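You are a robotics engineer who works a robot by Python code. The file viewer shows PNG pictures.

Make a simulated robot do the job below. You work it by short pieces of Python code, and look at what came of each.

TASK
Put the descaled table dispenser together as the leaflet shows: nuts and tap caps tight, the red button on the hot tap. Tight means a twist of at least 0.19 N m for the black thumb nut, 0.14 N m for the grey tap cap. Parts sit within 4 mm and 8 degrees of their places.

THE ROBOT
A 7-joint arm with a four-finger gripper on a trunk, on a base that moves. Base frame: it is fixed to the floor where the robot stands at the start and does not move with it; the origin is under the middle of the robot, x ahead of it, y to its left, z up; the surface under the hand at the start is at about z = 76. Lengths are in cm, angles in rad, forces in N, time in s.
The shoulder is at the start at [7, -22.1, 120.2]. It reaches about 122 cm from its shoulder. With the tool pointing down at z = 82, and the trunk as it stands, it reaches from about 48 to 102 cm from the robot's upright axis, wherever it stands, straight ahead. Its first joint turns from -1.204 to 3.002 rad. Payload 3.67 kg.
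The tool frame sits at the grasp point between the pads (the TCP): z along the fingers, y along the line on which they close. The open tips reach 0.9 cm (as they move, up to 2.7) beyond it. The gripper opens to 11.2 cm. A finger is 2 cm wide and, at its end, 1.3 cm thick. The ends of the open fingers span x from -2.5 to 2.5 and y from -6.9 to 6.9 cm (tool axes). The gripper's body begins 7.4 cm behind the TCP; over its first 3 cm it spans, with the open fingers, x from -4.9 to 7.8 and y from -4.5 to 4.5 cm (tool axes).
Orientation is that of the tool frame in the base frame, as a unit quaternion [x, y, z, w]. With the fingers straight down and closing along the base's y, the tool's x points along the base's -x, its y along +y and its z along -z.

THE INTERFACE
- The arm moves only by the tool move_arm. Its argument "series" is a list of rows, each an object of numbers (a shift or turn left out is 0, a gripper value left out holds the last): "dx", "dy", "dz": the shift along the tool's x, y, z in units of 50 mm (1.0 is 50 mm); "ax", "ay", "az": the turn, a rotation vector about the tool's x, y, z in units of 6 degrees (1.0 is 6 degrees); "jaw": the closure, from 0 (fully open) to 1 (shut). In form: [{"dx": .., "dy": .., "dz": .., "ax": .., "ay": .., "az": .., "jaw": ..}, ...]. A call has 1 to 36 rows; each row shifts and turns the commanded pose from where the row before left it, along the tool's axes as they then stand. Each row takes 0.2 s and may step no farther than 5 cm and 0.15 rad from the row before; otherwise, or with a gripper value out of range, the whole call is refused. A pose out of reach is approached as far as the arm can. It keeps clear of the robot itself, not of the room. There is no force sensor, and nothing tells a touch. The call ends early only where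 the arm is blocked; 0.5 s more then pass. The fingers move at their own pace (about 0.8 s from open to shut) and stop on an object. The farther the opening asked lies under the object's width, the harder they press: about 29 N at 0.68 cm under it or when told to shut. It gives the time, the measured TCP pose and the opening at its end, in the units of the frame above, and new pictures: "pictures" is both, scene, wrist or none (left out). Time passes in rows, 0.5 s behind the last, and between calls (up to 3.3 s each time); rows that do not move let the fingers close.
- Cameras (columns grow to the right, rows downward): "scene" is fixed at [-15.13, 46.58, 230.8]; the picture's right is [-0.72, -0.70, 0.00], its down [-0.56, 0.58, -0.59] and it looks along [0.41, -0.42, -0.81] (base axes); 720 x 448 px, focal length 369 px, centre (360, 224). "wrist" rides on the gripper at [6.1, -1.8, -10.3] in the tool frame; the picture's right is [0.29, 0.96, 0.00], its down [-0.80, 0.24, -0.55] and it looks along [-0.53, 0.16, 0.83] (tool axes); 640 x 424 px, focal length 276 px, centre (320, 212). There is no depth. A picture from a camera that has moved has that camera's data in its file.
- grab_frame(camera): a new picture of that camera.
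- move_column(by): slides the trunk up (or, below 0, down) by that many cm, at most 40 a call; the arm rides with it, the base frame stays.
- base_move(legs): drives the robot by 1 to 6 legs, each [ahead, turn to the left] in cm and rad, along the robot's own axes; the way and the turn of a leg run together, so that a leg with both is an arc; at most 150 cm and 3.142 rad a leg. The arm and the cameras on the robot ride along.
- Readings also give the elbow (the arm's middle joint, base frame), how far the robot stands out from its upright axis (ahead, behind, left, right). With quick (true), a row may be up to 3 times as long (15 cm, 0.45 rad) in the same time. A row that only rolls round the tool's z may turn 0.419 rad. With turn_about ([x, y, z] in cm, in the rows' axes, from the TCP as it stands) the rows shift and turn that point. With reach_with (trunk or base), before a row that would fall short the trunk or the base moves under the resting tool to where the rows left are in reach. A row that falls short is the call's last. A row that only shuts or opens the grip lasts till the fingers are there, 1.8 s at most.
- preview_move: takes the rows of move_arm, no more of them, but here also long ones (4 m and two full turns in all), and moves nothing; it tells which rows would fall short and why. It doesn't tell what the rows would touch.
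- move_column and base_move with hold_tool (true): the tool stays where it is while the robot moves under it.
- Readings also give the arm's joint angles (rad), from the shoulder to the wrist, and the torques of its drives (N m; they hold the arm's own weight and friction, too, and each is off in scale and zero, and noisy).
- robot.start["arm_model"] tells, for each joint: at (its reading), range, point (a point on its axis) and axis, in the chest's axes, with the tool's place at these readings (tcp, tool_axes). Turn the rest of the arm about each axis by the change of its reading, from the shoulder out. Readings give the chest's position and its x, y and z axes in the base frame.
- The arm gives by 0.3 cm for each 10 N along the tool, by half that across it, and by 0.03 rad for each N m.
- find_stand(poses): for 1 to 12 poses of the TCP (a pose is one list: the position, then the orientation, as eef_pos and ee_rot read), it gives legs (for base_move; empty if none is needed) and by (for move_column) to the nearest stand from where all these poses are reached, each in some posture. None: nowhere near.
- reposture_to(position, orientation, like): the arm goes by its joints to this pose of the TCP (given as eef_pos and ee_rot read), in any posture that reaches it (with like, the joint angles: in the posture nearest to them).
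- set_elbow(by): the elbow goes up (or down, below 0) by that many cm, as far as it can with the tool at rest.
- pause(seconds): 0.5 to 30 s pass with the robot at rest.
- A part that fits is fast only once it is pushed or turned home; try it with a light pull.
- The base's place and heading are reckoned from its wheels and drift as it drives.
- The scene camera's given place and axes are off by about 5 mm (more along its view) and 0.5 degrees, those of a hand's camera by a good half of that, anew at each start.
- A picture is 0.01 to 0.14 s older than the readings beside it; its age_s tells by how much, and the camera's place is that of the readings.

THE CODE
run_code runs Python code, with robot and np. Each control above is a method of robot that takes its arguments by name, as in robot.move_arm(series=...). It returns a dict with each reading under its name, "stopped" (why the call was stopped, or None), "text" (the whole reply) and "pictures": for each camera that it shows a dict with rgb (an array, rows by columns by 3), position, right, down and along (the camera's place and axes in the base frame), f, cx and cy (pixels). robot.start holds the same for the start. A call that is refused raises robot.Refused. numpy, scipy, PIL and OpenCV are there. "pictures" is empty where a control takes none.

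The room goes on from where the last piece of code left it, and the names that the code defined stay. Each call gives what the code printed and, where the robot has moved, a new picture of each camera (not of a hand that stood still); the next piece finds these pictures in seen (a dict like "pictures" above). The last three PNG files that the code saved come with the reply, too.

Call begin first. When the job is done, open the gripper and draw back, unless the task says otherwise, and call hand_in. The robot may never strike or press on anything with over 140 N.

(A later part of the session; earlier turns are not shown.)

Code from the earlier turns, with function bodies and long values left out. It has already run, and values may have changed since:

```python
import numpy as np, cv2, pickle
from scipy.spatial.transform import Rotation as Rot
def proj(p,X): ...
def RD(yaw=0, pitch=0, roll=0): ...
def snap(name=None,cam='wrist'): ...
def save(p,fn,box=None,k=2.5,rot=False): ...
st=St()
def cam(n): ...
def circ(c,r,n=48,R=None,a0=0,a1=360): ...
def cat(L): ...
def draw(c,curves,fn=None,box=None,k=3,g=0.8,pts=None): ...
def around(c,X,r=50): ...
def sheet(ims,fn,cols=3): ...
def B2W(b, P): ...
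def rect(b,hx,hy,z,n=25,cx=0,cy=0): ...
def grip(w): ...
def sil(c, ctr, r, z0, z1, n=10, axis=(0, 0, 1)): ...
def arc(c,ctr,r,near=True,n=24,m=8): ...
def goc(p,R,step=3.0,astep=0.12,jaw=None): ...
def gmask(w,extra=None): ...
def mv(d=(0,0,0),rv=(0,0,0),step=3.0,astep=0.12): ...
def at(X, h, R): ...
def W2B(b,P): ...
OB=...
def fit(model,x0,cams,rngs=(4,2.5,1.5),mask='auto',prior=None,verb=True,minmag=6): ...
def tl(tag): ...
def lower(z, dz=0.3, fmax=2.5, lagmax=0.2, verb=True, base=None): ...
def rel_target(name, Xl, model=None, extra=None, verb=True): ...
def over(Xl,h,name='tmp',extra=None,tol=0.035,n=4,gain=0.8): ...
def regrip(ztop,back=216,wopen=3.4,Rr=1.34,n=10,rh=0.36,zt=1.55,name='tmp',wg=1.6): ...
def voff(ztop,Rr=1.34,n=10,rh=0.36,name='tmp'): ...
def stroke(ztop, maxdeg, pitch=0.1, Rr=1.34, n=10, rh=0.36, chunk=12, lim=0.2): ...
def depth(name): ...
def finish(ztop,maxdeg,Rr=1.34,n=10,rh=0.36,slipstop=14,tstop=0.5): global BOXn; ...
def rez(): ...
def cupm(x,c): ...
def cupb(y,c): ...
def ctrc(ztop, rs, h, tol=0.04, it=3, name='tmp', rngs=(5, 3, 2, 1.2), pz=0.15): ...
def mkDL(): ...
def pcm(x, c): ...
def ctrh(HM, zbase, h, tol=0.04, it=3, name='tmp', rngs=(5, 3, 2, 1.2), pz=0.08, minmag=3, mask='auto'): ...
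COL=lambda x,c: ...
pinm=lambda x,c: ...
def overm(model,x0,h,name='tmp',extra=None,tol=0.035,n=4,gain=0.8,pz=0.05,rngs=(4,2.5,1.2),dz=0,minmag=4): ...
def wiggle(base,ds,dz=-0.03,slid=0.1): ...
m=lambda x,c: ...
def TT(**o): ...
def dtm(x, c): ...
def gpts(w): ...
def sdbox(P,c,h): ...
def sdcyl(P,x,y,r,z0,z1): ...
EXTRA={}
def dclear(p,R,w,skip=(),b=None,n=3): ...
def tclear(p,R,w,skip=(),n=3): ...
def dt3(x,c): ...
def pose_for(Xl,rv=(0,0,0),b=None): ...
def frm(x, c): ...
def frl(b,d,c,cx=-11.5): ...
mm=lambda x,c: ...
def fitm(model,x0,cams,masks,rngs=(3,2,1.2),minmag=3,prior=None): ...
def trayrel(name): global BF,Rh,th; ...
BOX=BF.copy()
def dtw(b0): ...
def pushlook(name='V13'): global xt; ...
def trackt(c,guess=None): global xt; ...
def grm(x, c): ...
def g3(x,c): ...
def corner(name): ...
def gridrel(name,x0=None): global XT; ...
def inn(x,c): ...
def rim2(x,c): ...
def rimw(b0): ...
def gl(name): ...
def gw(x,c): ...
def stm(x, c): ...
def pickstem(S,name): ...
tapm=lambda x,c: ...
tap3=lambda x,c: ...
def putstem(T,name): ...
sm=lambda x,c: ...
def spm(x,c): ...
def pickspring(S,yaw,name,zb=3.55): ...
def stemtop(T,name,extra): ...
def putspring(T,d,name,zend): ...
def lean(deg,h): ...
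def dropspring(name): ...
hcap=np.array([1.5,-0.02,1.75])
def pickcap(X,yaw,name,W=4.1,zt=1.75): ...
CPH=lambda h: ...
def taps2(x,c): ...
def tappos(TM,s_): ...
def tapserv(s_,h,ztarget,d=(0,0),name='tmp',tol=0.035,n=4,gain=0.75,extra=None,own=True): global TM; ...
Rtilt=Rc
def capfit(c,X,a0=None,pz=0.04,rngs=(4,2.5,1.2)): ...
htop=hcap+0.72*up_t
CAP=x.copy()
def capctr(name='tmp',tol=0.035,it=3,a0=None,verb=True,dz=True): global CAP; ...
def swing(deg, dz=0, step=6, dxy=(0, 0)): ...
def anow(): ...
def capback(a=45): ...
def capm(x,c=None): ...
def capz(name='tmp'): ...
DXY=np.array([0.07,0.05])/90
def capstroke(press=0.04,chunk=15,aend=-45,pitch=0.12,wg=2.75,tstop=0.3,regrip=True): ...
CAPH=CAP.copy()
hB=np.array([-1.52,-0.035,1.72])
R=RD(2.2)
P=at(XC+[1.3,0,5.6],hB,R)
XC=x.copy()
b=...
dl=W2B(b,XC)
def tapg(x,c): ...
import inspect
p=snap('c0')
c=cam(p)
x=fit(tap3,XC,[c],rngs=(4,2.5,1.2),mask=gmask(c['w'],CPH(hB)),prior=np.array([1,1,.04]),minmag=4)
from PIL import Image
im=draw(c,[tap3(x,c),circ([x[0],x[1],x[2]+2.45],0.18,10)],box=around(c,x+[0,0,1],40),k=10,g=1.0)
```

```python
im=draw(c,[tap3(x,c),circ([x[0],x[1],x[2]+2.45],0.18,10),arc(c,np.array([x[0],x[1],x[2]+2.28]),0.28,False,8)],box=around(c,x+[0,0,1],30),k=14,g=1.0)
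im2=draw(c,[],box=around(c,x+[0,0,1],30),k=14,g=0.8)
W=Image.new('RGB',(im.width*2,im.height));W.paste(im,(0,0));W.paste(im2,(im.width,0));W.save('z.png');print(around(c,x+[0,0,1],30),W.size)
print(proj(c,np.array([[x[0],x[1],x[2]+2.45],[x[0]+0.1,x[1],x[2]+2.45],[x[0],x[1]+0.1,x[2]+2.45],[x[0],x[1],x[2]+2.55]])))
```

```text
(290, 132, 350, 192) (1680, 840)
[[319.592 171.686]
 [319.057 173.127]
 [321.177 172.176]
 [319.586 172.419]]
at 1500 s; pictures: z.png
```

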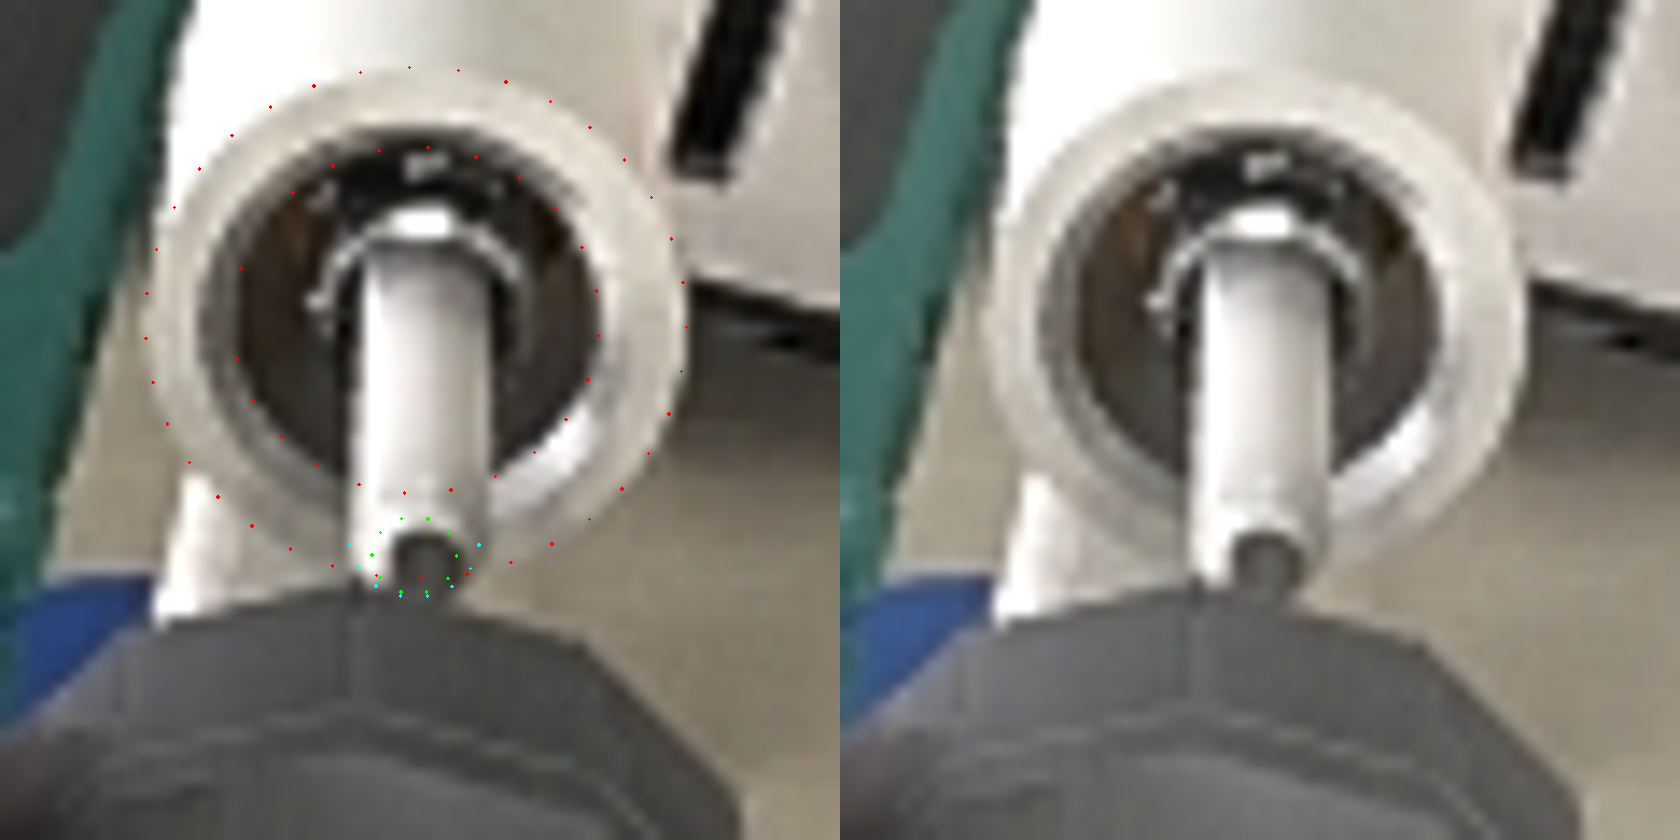

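```python
XC=x[:3].copy();dt=np.array([0.02,0.05])
e=XC+[dt[0],dt[1],0]-(c['pt']+c['Rt'].apply(hB));print(e)
mv([e[0],e[1],0],step=0.5);mv([0,0,-0.9],step=0.5)
c=cam(snap('c1'))
x=fit(tap3,XC,[c],rngs=(4,2.5,1.2),mask=gmask(c['w'],CPH(hB)),prior=np.array([1,1,.04]),minmag=4)
print(x,'held',c['pt']+c['Rt'].apply(hB), 'tilt',c['Rt'].apply([0,0,1]))
print(dl)
xg=fit(tapg,[63.077,41.613,0.061,89.65],[c],rngs=(4,2.5,1.2),mask=gmask(c['w'],CPH(hB)),prior=np.array([1,1,1,.04]),minmag=4);print(xg,B2W(xg[:3],[[dl[0],dl[1],xg[3]]]))
H=c['pt']+c['Rt'].apply(hB)
draw(c,[tap3(x,c),tapg(xg,c),circ(H,0.35,12)],box=around(c,x+[0,0,2],60),k=8,g=0.8).save('z.png')
```

```text
[-1.073 -0.034 -5.467]
fit [63.008 37.57  89.643] n 20 med 0.14 inl 0.80
[63.008 37.57  89.643] held [63.041 37.637 94.26 ] tilt [-0.     0.001 -1.   ]
[-0.317 -4.041]
fit [63.067 41.622  0.062 89.648] n 70 med 0.11 inl 0.89
[63.067 41.622  0.062 89.648] [63.002 37.569 89.648]
at 1502 s; pictures: scene, wrist, z.png
```

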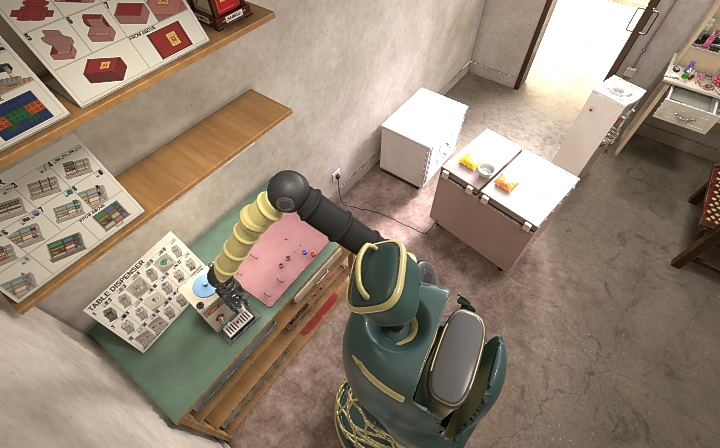

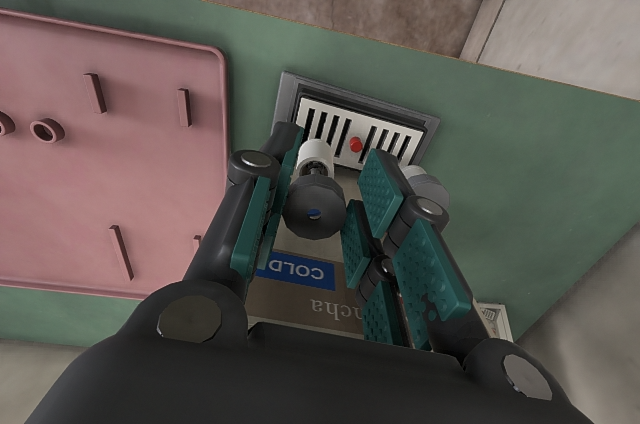

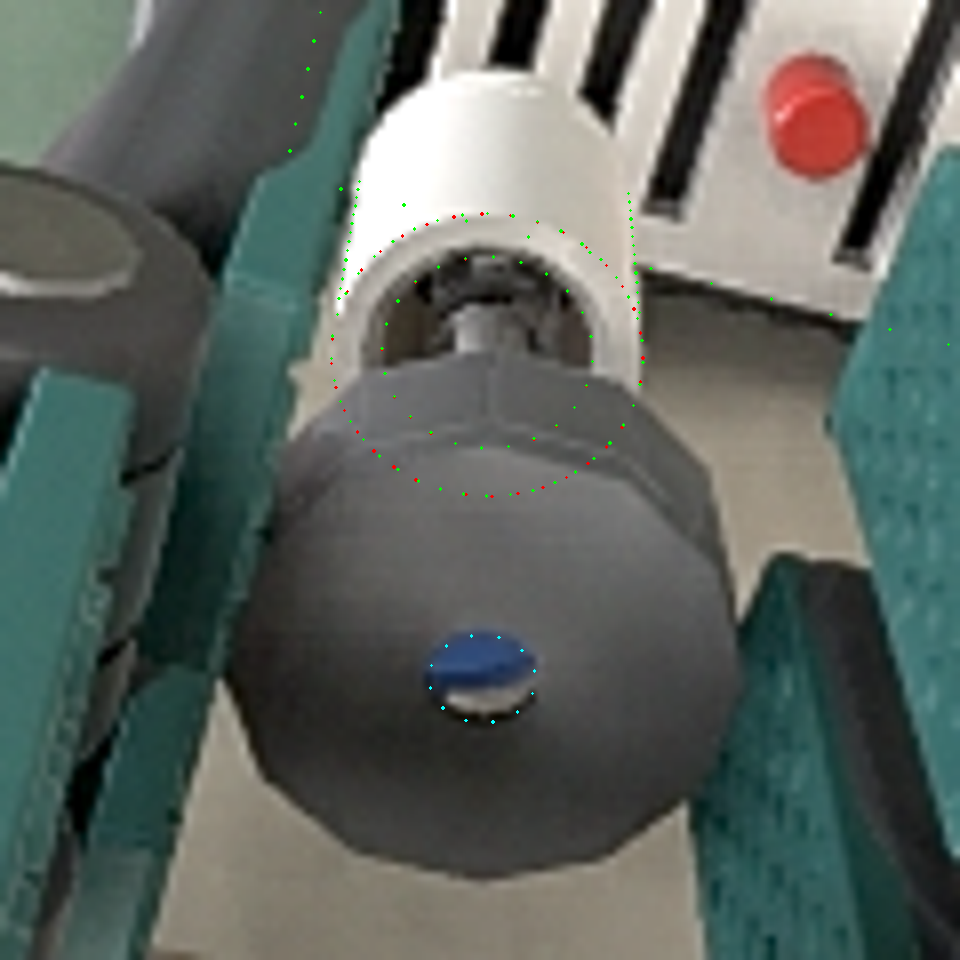

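```python
zoff=st.cp[2]-H[2];print('zoff',zoff)
ims=[]
def shot(lbl=''):
    c=cam(snap('tmp'))
    xg_=fit(tapg,xg,[c],rngs=(3,2,1.2),mask=gmask(c['w'],CPH(hB)),prior=np.array([1,1,1,.04]),minmag=4,verb=False)
    T=B2W(xg_[:3],[[dl[0],dl[1],xg_[3]]]);H=c['pt']+c['Rt'].apply(hB)
    print(lbl,'tap',T,'held',H,'held-tap',H-T,'tau1 %.1f'%st.tau[0],'lag',st.p-st.cp)
    ims.append(draw(c,[],box=around(c,H,20),k=8,g=0.7));return c,T,H
r=lower(93.0+zoff,dz=0.4);c,T,H=shot()
e=T+[dt[0],dt[1],0]-H
if np.abs(e[:2]).max()>0.03: mv([e[0]*.8,e[1]*.8,0]);c,T,H=shot()
b0=st.base
for z in (92.6,92.4,92.25,92.1,91.95):
    r=lower(z+zoff,dz=0.2,base=b0);c,T,H=shot(z)
    if r: break
W=Image.new('RGB',(320*4,320*2))
for i,im in enumerate(ims[:8]): W.paste(im,(320*(i%4),320*(i//4)))
W.save('z.png')
```

```text
zoff 1.8102017688160856
free 95.56/-0.11/0.0 95.23/-0.04/0.8 94.83/-0.04/0.5 94.84/0.03/-0.1 lag [-0.084  0.171  0.03 ]
 tap [63.041 37.634 89.662] held [62.999 37.648 93.147] held-tap [-0.042  0.014  3.486] tau1 39.2 lag [-0.084  0.171  0.03 ]
 tap [63.043 37.636 89.662] held [62.993 37.648 93.153] held-tap [-0.05   0.012  3.491] tau1 38.7 lag [-0.143  0.142  0.04 ]
free 94.61/-0.00/0.5 94.37/-0.04/0.2 lag [-0.093  0.202 -0.04 ]
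92.6 tap [63.037 37.632 89.653] held [63.048 37.711 92.669] held-tap [0.01  0.079 3.017] tau1 38.8 lag [-0.093  0.202 -0.04 ]
free 94.19/-0.02/0.2 lag [-0.013 -0.008 -0.02 ]
92.4 tap [63.04  37.547 89.653] held [63.095 37.612 92.439] held-tap [0.055 0.065 2.786] tau1 39.0 lag [-0.013 -0.008 -0.02 ]
free 94.03/-0.03/0.2 lag [-0.173  0.132 -0.03 ]
92.25 tap [62.965 37.57  89.656] held [62.948 37.68  92.335] held-tap [-0.017  0.11   2.679] tau1 39.0 lag [-0.173  0.132 -0.03 ]
free 93.86/-0.05/-0.2 lag [-0.053  0.102 -0.05 ]
92.1 tap [63.014 37.472 89.648] held [63.032 37.627 92.121] held-tap [0.019 0.155 2.474] tau1 39.5 lag [-0.053  0.102 -0.05 ]
free 93.60/-0.16/-0.5 lag [-0.123  0.062 -0.16 ]
91.95 tap [62.971 37.514 89.642] held [63.005 37.639 91.944] held-tap [0.034 0.125 2.302] tau1 39.7 lag [-0.123  0.062 -0.16 ]
at 1507 s; pictures: scene, wrist, z.png
```

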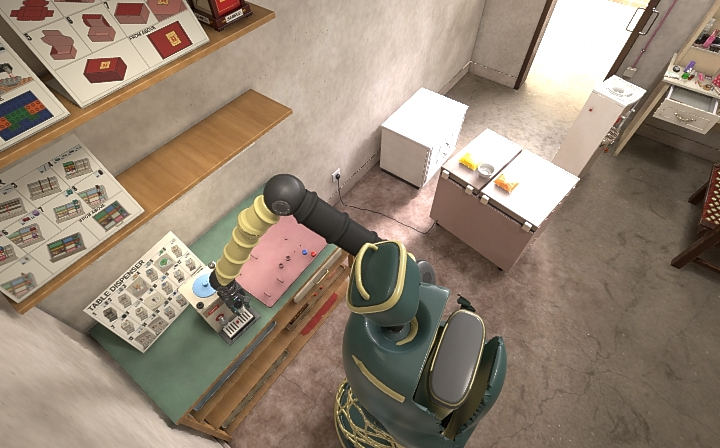

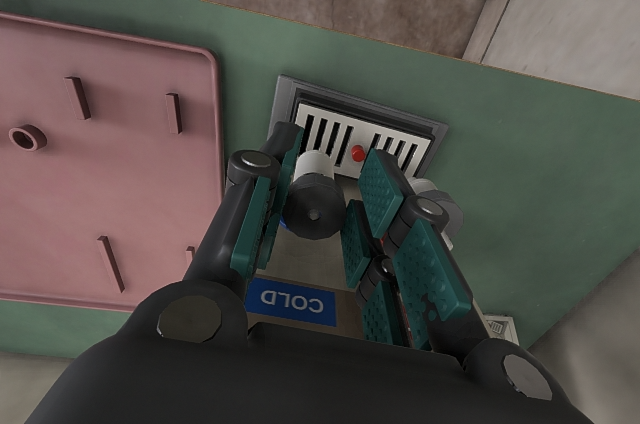

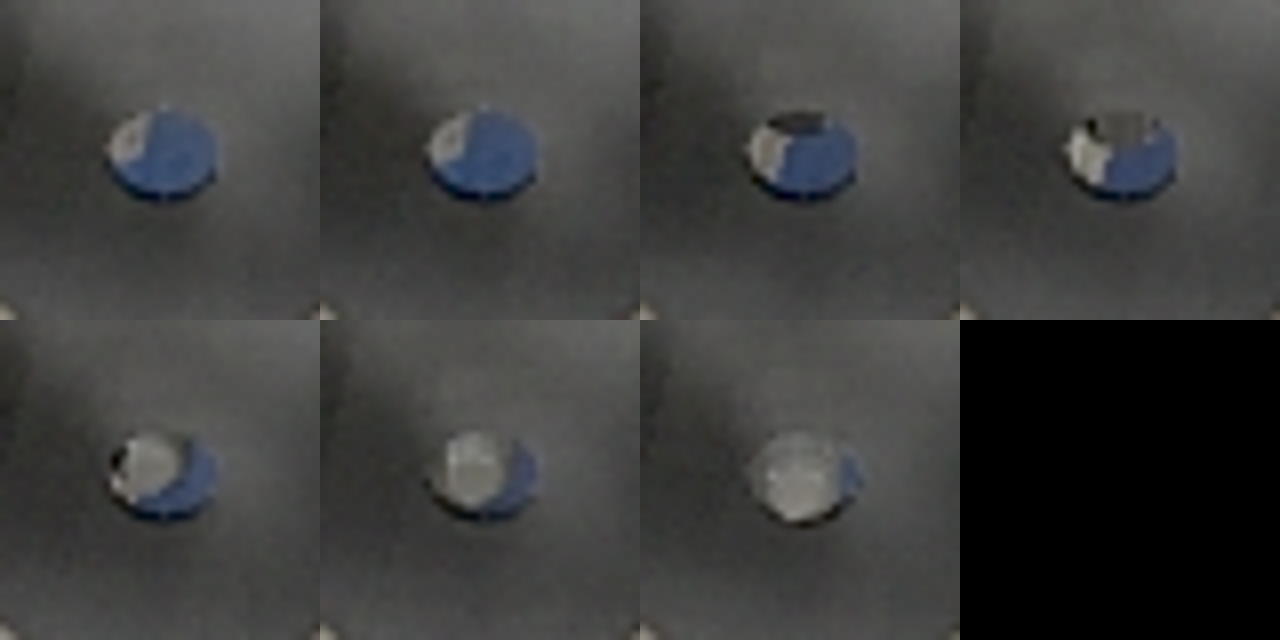

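```python
ims=[]
mv([-0.02,-0.09,-0.2]);c,T,H=shot('a')
mv([0,0,-(H[2]-91.45)]);c,T,H=shot('b')
for i in range(3):
    e=T-H
    if np.abs(e[:2]).max()<0.04: break
    mv([e[0]*.8,e[1]*.8,0]);c,T,H=shot('c')
xg[:]=fit(tapg,xg,[c],rngs=(3,2,1.2),mask=gmask(c['w'],CPH(hB)),prior=np.array([1,1,1,.04]),minmag=4,verb=False)
draw(c,[tapg(xg,c),circ(H,0.35,12)],box=around(c,H-[0,0,1],60),k=8,g=0.8).save('z.png')
```

```text
a tap [63.034 37.457 89.656] held [63.075 37.439 91.747] held-tap [ 0.041 -0.018  2.091] tau1 38.9 lag [-0.003 -0.048 -0.1  ]
b tap [62.982 37.519 89.647] held [63.041 37.489 91.463] held-tap [ 0.059 -0.029  1.816] tau1 38.9 lag [-0.043  0.012 -0.083]
c tap [63.042 37.566 89.648] held [63.05  37.57  91.496] held-tap [0.008 0.005 1.848] tau1 38.7 lag [ 0.044  0.089 -0.033]
at 1509 s; pictures: scene, wrist, z.png
```

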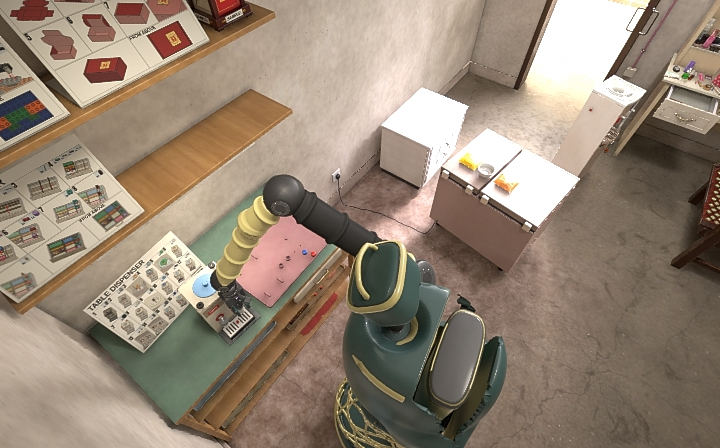

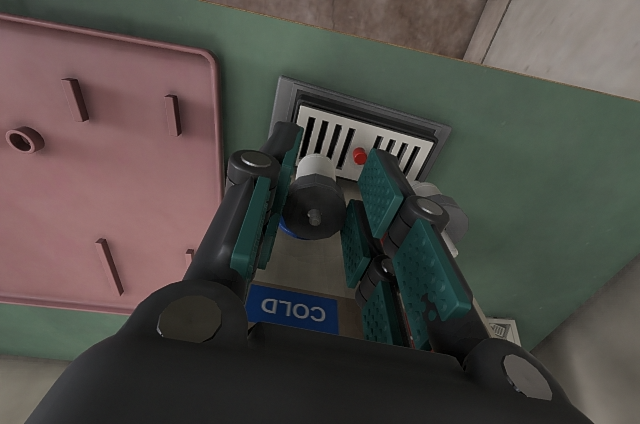

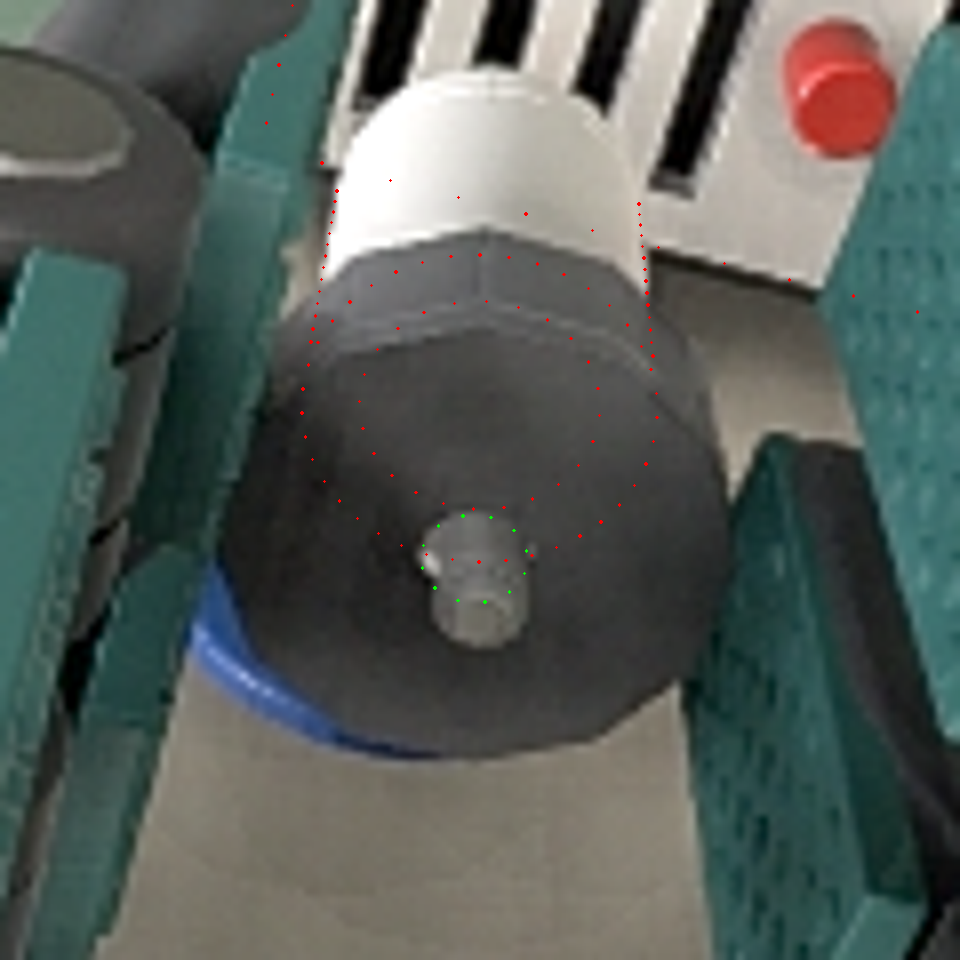

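```python
zoff=st.cp[2]-H[2];print(zoff)
r=lower(90.15+zoff,dz=0.15,base=38.9);c,T,H=shot('d')
xcap,s_=capfit(c,H);print(xcap,s_)
draw(c,[tapg(xg,c),capm(xcap)],box=around(c,H-[0,0,1],60),k=8,g=0.8).save('z.png')
```

```text
1.7669750359690966
CONTACT 93.13/0.02/-0.4 92.93/-0.03/0.7 92.84/0.03/-0.2 92.58/-0.08/-0.4 92.44/-0.07/-0.8 92.26/-0.10/0.3 92.14/-0.07/-1.4 92.13/0.07/2.5 lag [-0.016 -0.051  0.067]
d tap [62.977 37.455 89.646] held [62.987 37.472 90.416] held-tap [0.01  0.017 0.77 ] tau1 36.7 lag [-0.016 -0.051  0.067]
[63.007 37.483 90.401  0.268] 0.17763250570200262
at 1512 s; pictures: scene, wrist, z.png
```

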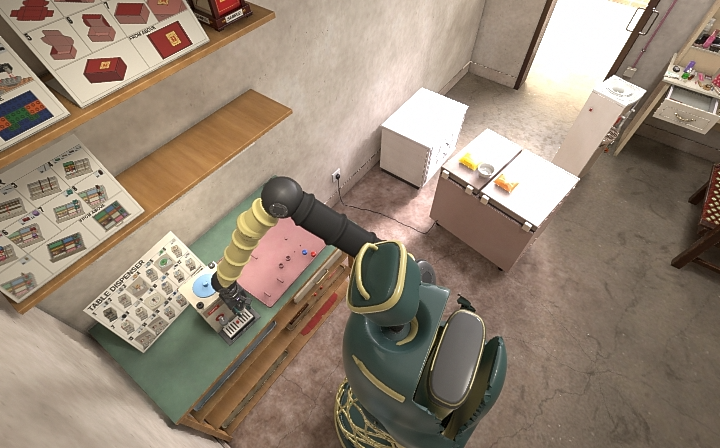

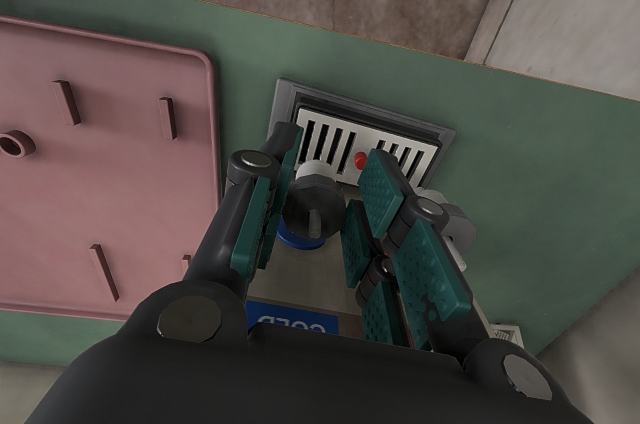

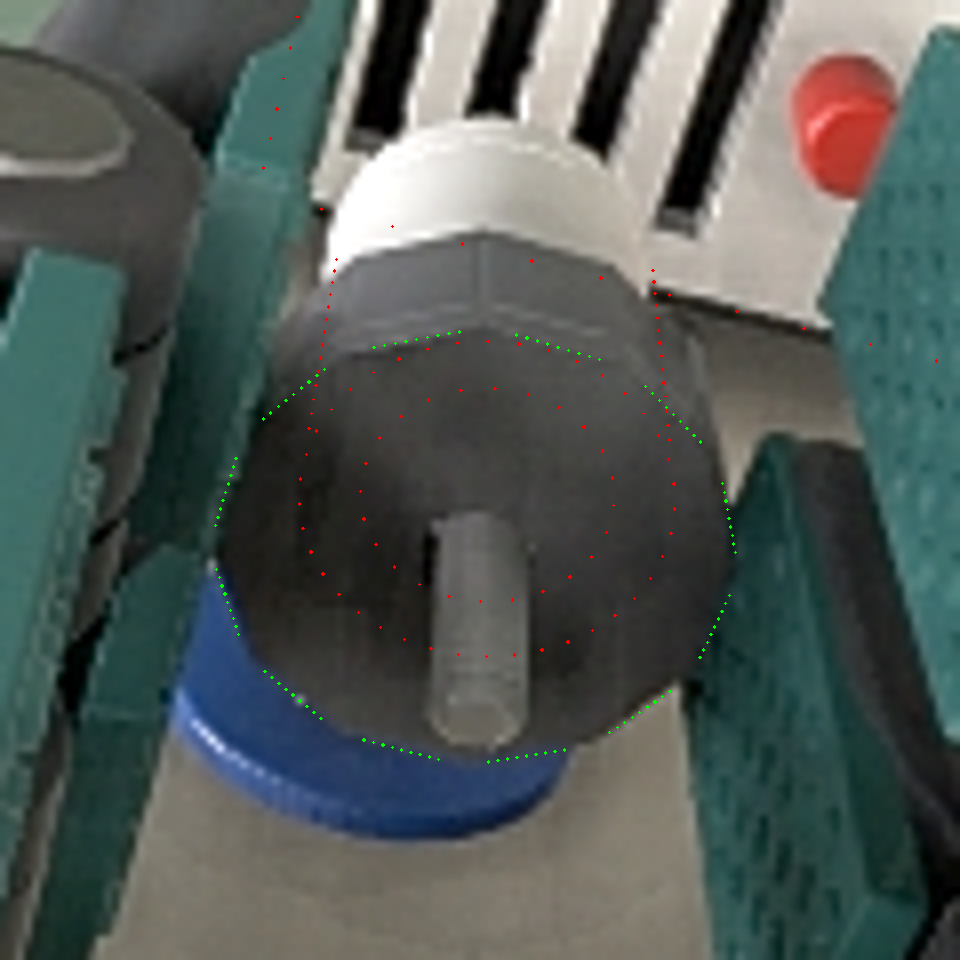

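```python
print(BOX,EXTRA,CAP,CAPH,hcap,htop,DXY)
BOX=np.array([74.22,42.23,0.06]) if isinstance(BOX,np.ndarray) else [74.22,42.23,0.06]
mv([0,0,0.2]);grip(4.2)
c=cam(snap('c2'));xcap,s_=capfit(c,xcap[:3]);print('cap',xcap,s_)
mv([0,0,3.6],step=1.2);mv([-4,0,0],step=1.5)
X,Y=63.0,37.53
# check the planned strokes for clearance
for a in (-45,-30,0,30,45):
    R=Rtilt(a);print(a,dclear(at([X,Y,89.7],hcap,R),R,4.2,skip=('tapC','stemC')))
goc([55,Y,99],RD(2.2),3)
print(st.p,st.q)
```

```text
[74.456 42.346  0.039] {'stemH': (-11.45, 4, 0.3, 89, 92.15), 'stemC': (-11.45, -4, 0.3, 89, 92.15), 'capH': (-11.45, 4, 1.78, 88.45, 89.95)} [62.55  45.551 89.943  0.329] [62.55  45.551 89.943  0.329] [ 1.5  -0.02  1.75] [ 1.882 -0.02   1.139] [0.001 0.001]
cap [63.064 37.543 90.413  0.28 ] 0.23636954658447723
-45 [('capH', 0.28), ('body', 0.61), ('tapH', 0.73)]
-30 [('body', 1.08), ('capH', 1.35), ('tapH', 1.88)]
0 [('body', 2.57), ('capH', 2.81), ('tapH', 3.29)]
30 [('body', 1.16), ('capH', 2.67), ('tapH', 3.14)]
45 [('body', 0.64), ('capH', 3.1), ('tapH', 3.56)]
[54.92 37.57 98.87] [ 2.529 -0.166  0.476  1.979 -0.278 -0.56   1.014]
at 1516 s; pictures: scene, wrist
```

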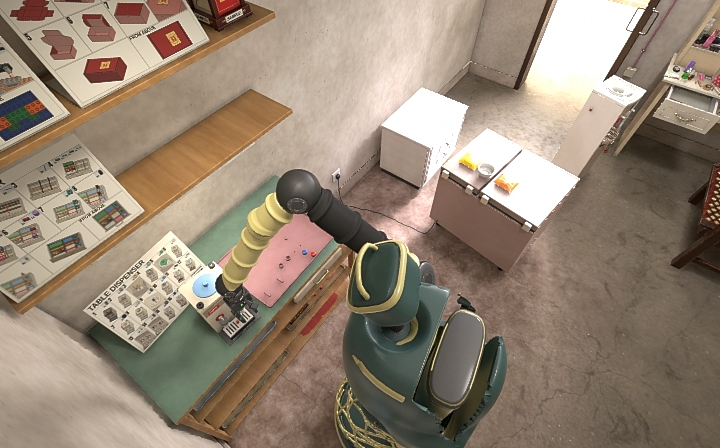

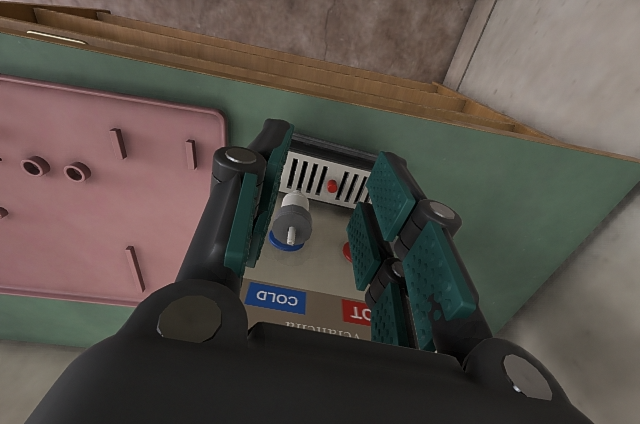

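```python
goc([55,Y,99],RD(92),3);goc([55,Y,99],RD(182.2),3)
R=Rtilt(0);P=at([X,Y,89.7],hcap,R)
goc(P+[-3,0,5],R,2);goc(P+[-1,0,3.4],R,1.5);rez()
c=cam(snap('c3'));CAP,s_=capfit(c,[X,Y,90.42]);print(CAP,s_,st.q,st.tau)
draw(c,[capm(CAP)],box=around(c,CAP[:3],60),k=8,g=0.8).save('z.png')
```

```text
rezero [-0.048  0.009 -0.094] [-2.697 -3.114 -0.172]
[63.067 37.622 90.398  0.305] 0.2560468090699375 [ 2.265  0.009  0.696  2.089 -1.822 -0.881 -0.805] [37.89  5.62  7.72 -6.72 -0.69 -0.56  0.08]
at 1528 s; pictures: scene, wrist, z.png
```

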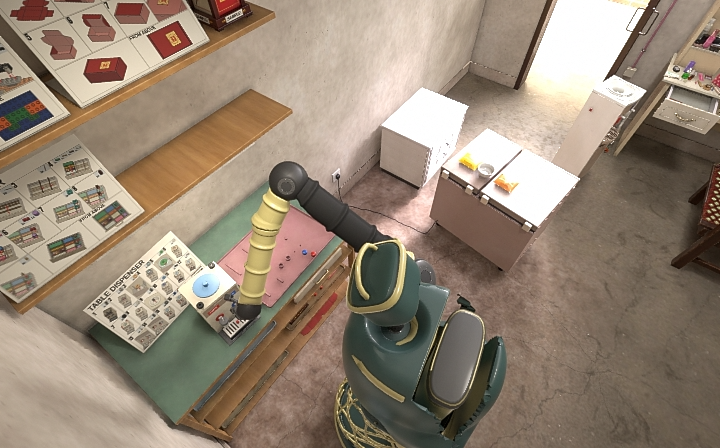

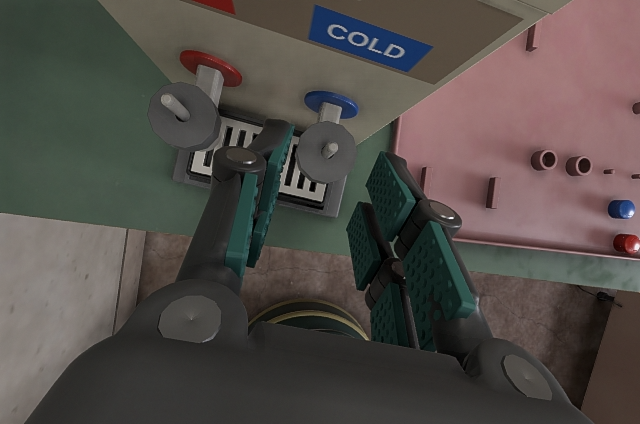

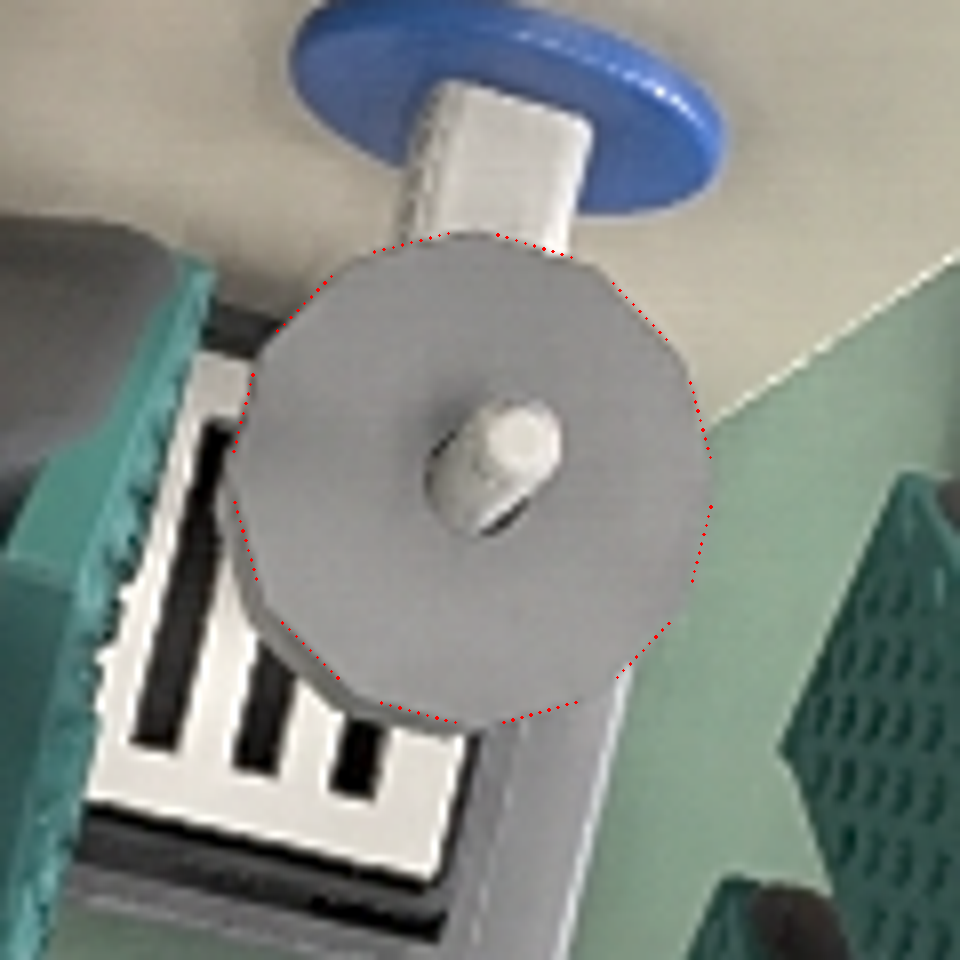

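```python
e=CAP[:3]-(c['pt']+c['Rt'].apply(htop));print(e)
mv(e*[1,1,0.5],step=0.8);mv(e*[0,0,0.5],step=0.6)
c,e,fl=capctr();print(fl,anow())
tgt=anow()+fl+30
swing(anow()-tgt);c,e,fl=capctr(it=2);print(fl,anow())
if abs(fl)>2: swing(-fl);c,e,fl=capctr(it=1)
TOT=0
t_,why=capstroke(aend=-43);TOT+=t_;print(t_,why,anow())
c=cam(snap('c4'));x_,s_=capfit(c,CAP)
draw(c,[capm(x_)],box=around(c,CAP[:3],60),k=8,g=0.8).save('z.png')
```

```text
[ 1.041  0.038 -3.372]
  cap [63.018 37.53  90.386] e [-0.001 -0.063 -0.012] flat off 0.2 score 0.26
  cap [63.065 37.541 90.363] e [0.087 0.044 0.086] flat off 0.8 score 0.35
  cap [63.023 37.532 90.361] e [-0.036 -0.006  0.053] flat off -2.5 score 0.42
  cap [63.028 37.532 90.362] e [-0.032 -0.011  0.053] flat off -2.6 score 0.40
-2.6460570271556776 -0.010118437032730299
  cap [63.076 37.562 90.406] e [ 0.109  0.074 -0.079] flat off 2.9 score 0.26
  cap [63.028 37.505 90.442] e [ 0.008  0.013 -0.112] flat off 0.8 score 0.25
0.8279458057684934 27.34382453581162
15:-0.02/3/3.39 30:0.06/4/3.39 45:0.01/-0/3.39 60:0.07/4/3.39 70:-0.09/4/3.39 mean 0.00 | z 90.27 lag [-0.07 -0.08 -0.03] tau1 41.8
70.34382453581162 None -43.0
at 1541 s; pictures: scene, wrist, z.png
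```

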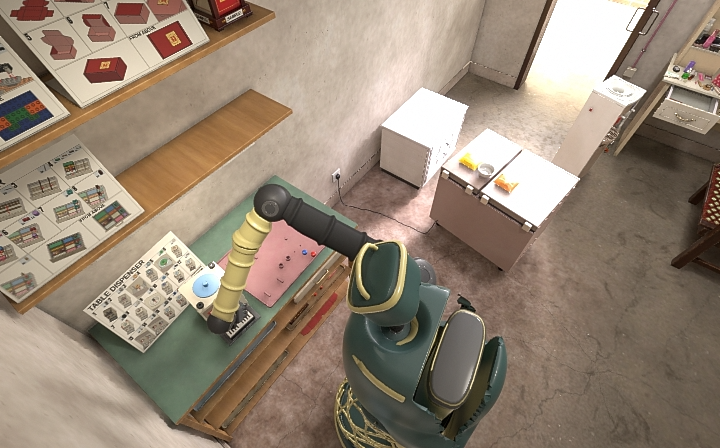

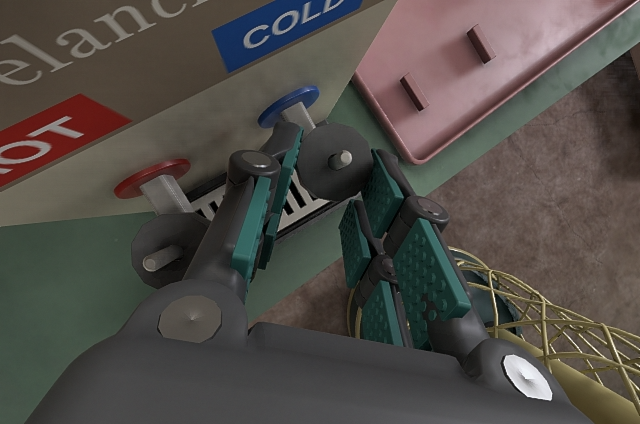

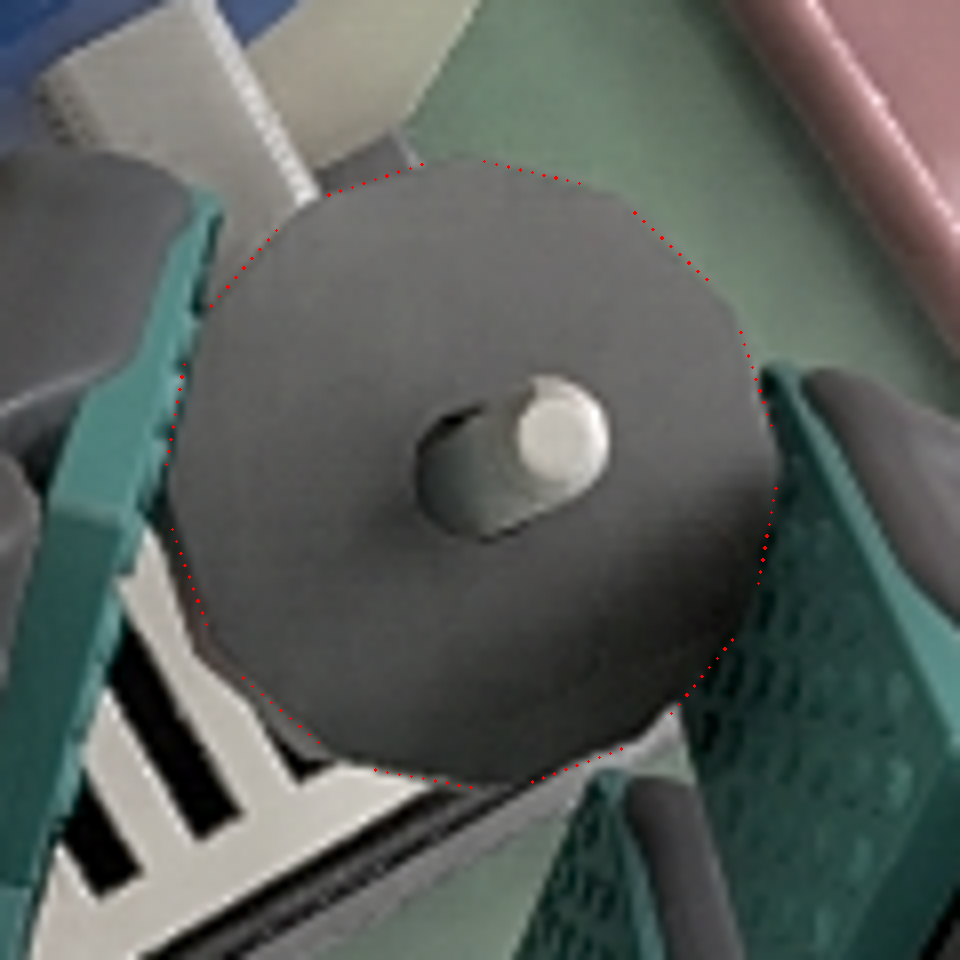

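```python
for i in range(4):
    capback(a=46);z=capz();CAP[2]=0.5*(CAP[2]+z);print('z meas %.2f'%z)
    t_,why=capstroke(aend=max(-44,anow()-90));TOT+=t_;CAP[2]-=0.04;print('TOT',TOT,why)
    if why: break
c=cam(snap('c4'));x_,s_=capfit(c,CAP)
draw(c,[capm(x_)],box=around(c,CAP[:3],60),k=8,g=0.8).save('z.png')
```

```text
back: cap [63.044 37.534 90.398] e [ 0.035 -0.041 -0.033] flat off 0.2 a 49
z meas 90.46
15:0.00/-0/3.33 30:0.18/2/3.33 45:-0.13/-2/3.33 60:-0.04/-2/3.33 75:0.08/-0/3.33 90:-0.08/1/3.33 mean 0.00 | z 90.24 lag [-0.06 -0.04 -0.01] tau1 41.7
TOT 160.34382453581162 None
  back: cap [62.97  37.588 90.389] e [-0.073 -0.008  0.039] flat off 1.2 a 48
z meas 90.36
15:0.17/2/3.35 30:0.08/2/3.35 45:-0.02/-1/3.35 60:0.09/-6/3.35 75:0.09/1/3.35 90:-0.04/3/3.35 mean 0.06 | z 90.41 lag [0.07 0.05 0.12] tau1 39.4
TOT 250.34382453581162 None
  back: cap [62.928 37.544 90.333] e [-0.011 -0.036  0.027] flat off 1.6 a 46
z meas 90.34
15:0.04/4/3.38 30:0.06/3/3.38 45:0.12/-0/3.38 60:0.02/-0/3.38 75:0.24/2/3.38 90:0.08/4/3.38 mean 0.09 | z 90.40 lag [0.29 0.08 0.15] tau1 40.1
TOT 340.3438245358116 None
  back: cap [63.056 37.533 90.295] e [ 0.025 -0.024 -0.005] flat off 0.4 a 46
z meas 90.28
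15:0.06/6/3.41 30:0.04/1/3.41 45:-0.06/4/3.41 60:0.01/1/3.41 75:0.06/2/3.41 90:-0.11/1/3.41 mean 0.00 | z 90.07 lag [ 0.18  0.01 -0.05] tau1 41.0
TOT 430.3438245358116 None
at 1591 s; pictures: scene, wrist, z.png
```

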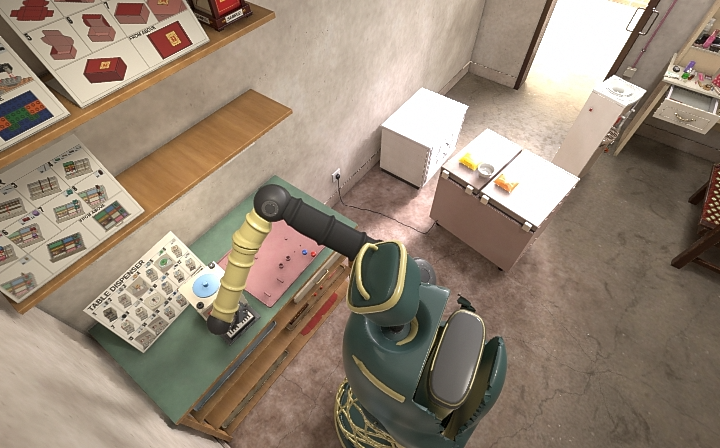

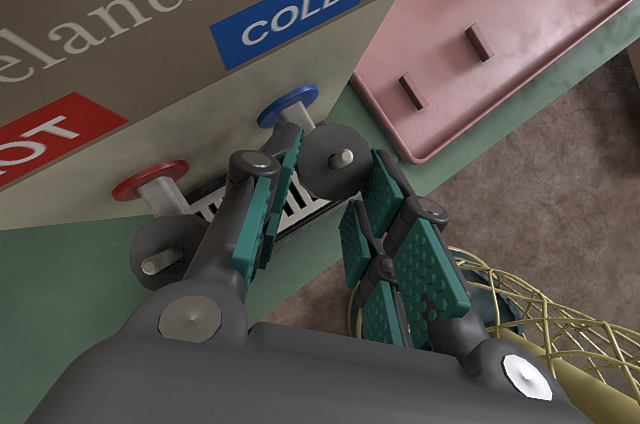

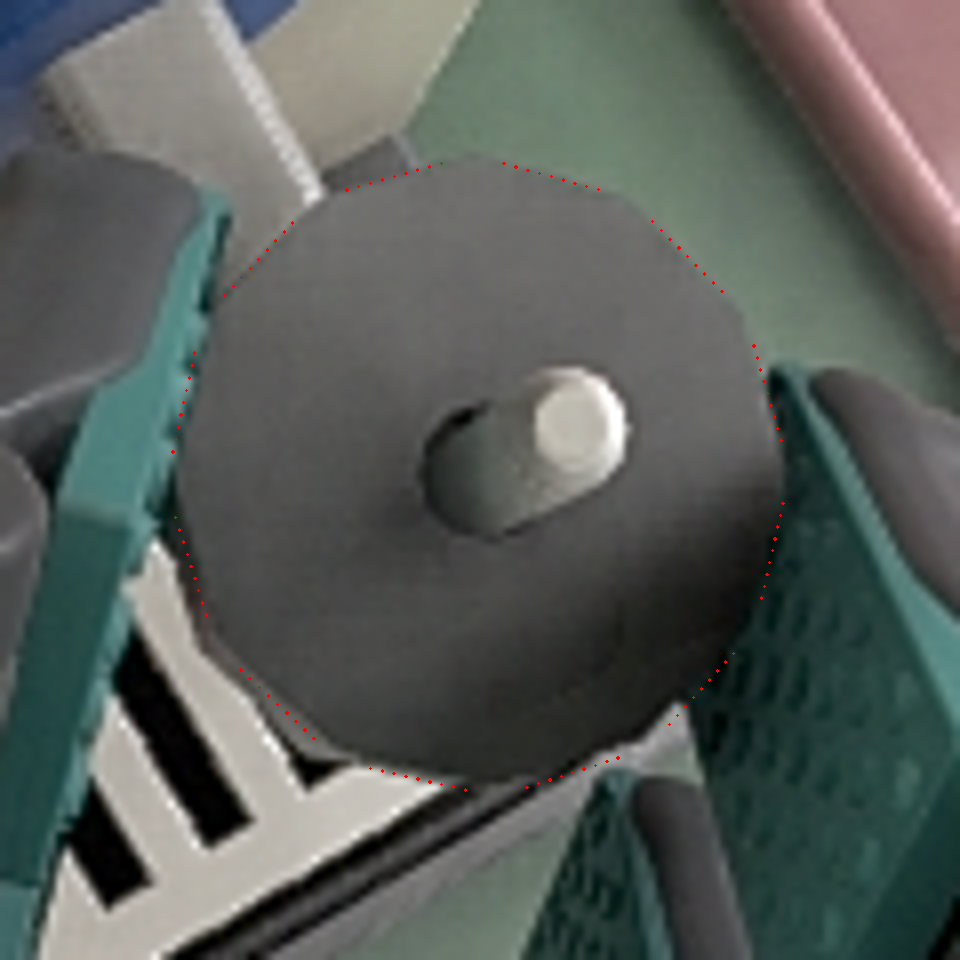

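```python
for i in range(4):
    capback(a=46);z=capz();CAP[2]=0.5*(CAP[2]+z);print('z meas %.2f'%z)
    t_,why=capstroke(aend=max(-44,anow()-90));TOT+=t_;CAP[2]-=0.04;print('TOT',TOT,why)
    if why: break
c=cam(snap('c4'));x_,s_=capfit(c,CAP)
draw(c,[capm(x_)],box=around(c,CAP[:3],60),k=8,g=0.8).save('z.png')
```

```text
back: cap [63.001 37.476 90.247] e [-0.034 -0.067  0.05 ] flat off 0.8 a 46
z meas 90.12
15:0.06/1/3.39 30:0.00/1/3.38 45:0.06/2/3.38 60:-0.01/-0/3.38 75:0.12/-2/3.38 90:0.06/2/3.38 mean 0.05 | z 90.11 lag [ 0.38 -0.07 -0.07] tau1 41.1
TOT 520.3438245358116 None
  back: cap [63.    37.469 90.146] e [ 0.002 -0.028 -0.083] flat off -0.7 a 46
z meas 90.13
15:0.20/3/3.36 30:-0.05/0/3.36 45:0.06/-0/3.42 60:-0.11/-2/3.42 75:-0.15/-2/3.42 90:-0.06/2/3.42 mean -0.02 | z 90.22 lag [ 0.42 -0.16  0.05] tau1 40.4
TOT 610.3438245358116 None
  back: cap [63.061 37.582 90.099] e [-0.023 -0.008 -0.069] flat off 0.9 a 46
z meas 90.08
15:-0.29/2/3.35 30:0.09/-0/3.35 45:-0.04/0/3.35 60:-0.02/-3/3.35 75:-0.21/-1/3.35 90:-0.17/1/3.35 mean -0.11 | z 90.04 lag [ 0.5  -0.08 -0.02] tau1 42.6
TOT 700.3438245358116 None
  back: cap [63.045 37.532 90.049] e [-0.02  -0.034 -0.046] flat off -0.1 a 46
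z meas 90.08
15:0.05/-0/3.36 30:0.04/-0/3.36 45:0.07/1/3.36 60:-0.11/-1/3.36 75:0.31/0/3.36 90:0.05/2/3.36 mean 0.07 | z 89.99 lag [ 0.52 -0.28 -0.01] tau1 41.5
TOT 790.3438245358116 None
at 1640 s; pictures: scene, wrist, z.png
```

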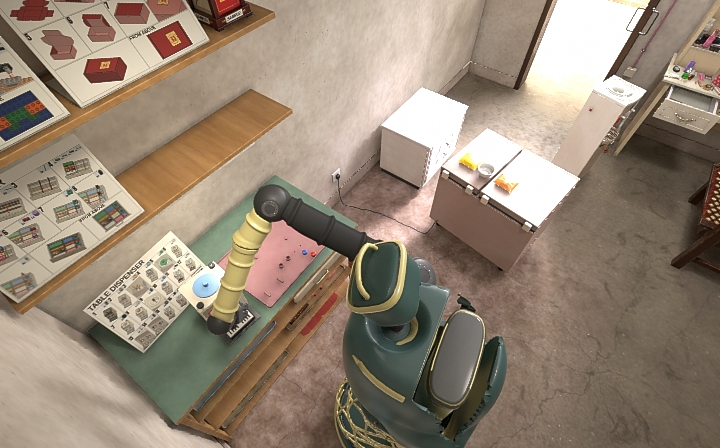

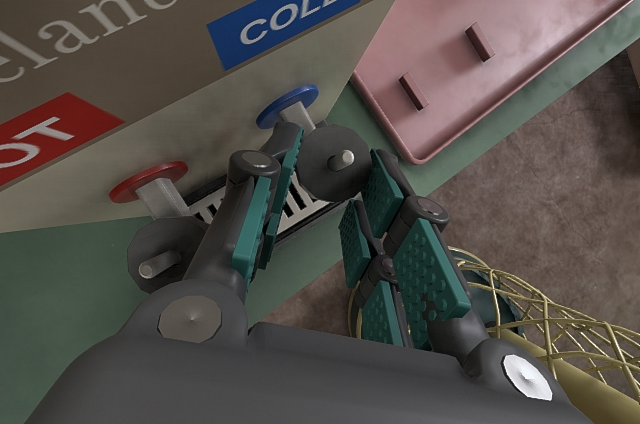

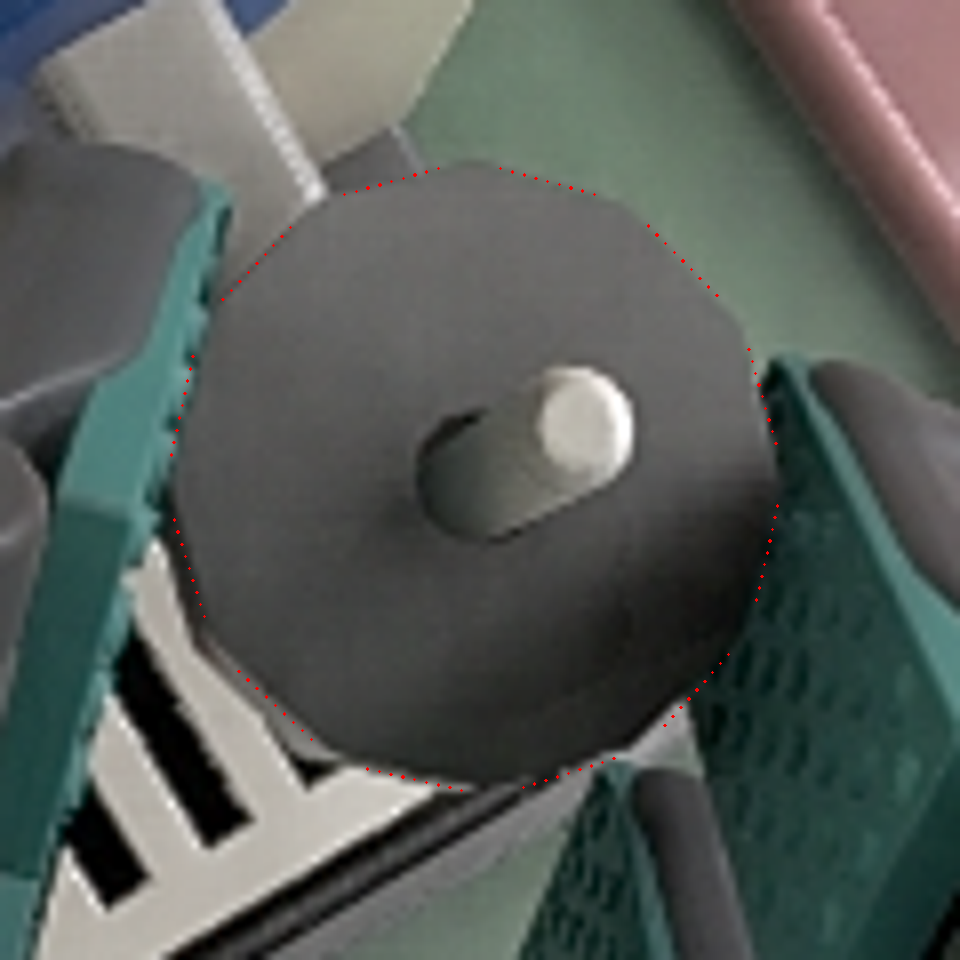

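```python
for i in range(3):
    capback(a=46);z=capz();CAP[2]=0.5*(CAP[2]+z);print('z meas %.2f'%z)
    t_,why=capstroke(aend=max(-44,anow()-90),chunk=10);TOT+=t_;CAP[2]-=0.04;print('TOT',TOT,why)
    if why: break
c=cam(snap('c4'));x_,s_=capfit(c,CAP)
draw(c,[capm(x_)],box=around(c,CAP[:3],60),k=8,g=0.8).save('z.png')
```

```text
back: cap [62.994 37.4   90.027] e [-0.036  0.026 -0.08 ] flat off -0.2 a 46
z meas 89.98
10:0.17/-1/3.41 20:0.09/-2/3.36 30:0.07/2/3.38 40:0.27/-0/3.38 50:-0.02/-2/3.38 60:0.00/-3/3.38 70:0.11/-1/3.38 80:0.04/1/3.38 90:0.24/3/3.38 mean 0.11 | z 89.95 lag [ 0.65 -0.23 -0.03] tau1 43.2
TOT 880.3438245358116 None
  back: cap [62.98  37.504 89.966] e [0.04  0.019 0.065] flat off 0.8 a 46
z meas 89.93
10:0.17/0/3.35 20:0.51/2/3.41 30:0.32/13/3.46 mean 0.33 | z 89.83 lag [ 0.95 -0.16  0.01] tau1 36.4
TOT 910.3438245358116 torque
at 1662 s; pictures: scene, wrist, z.png
```

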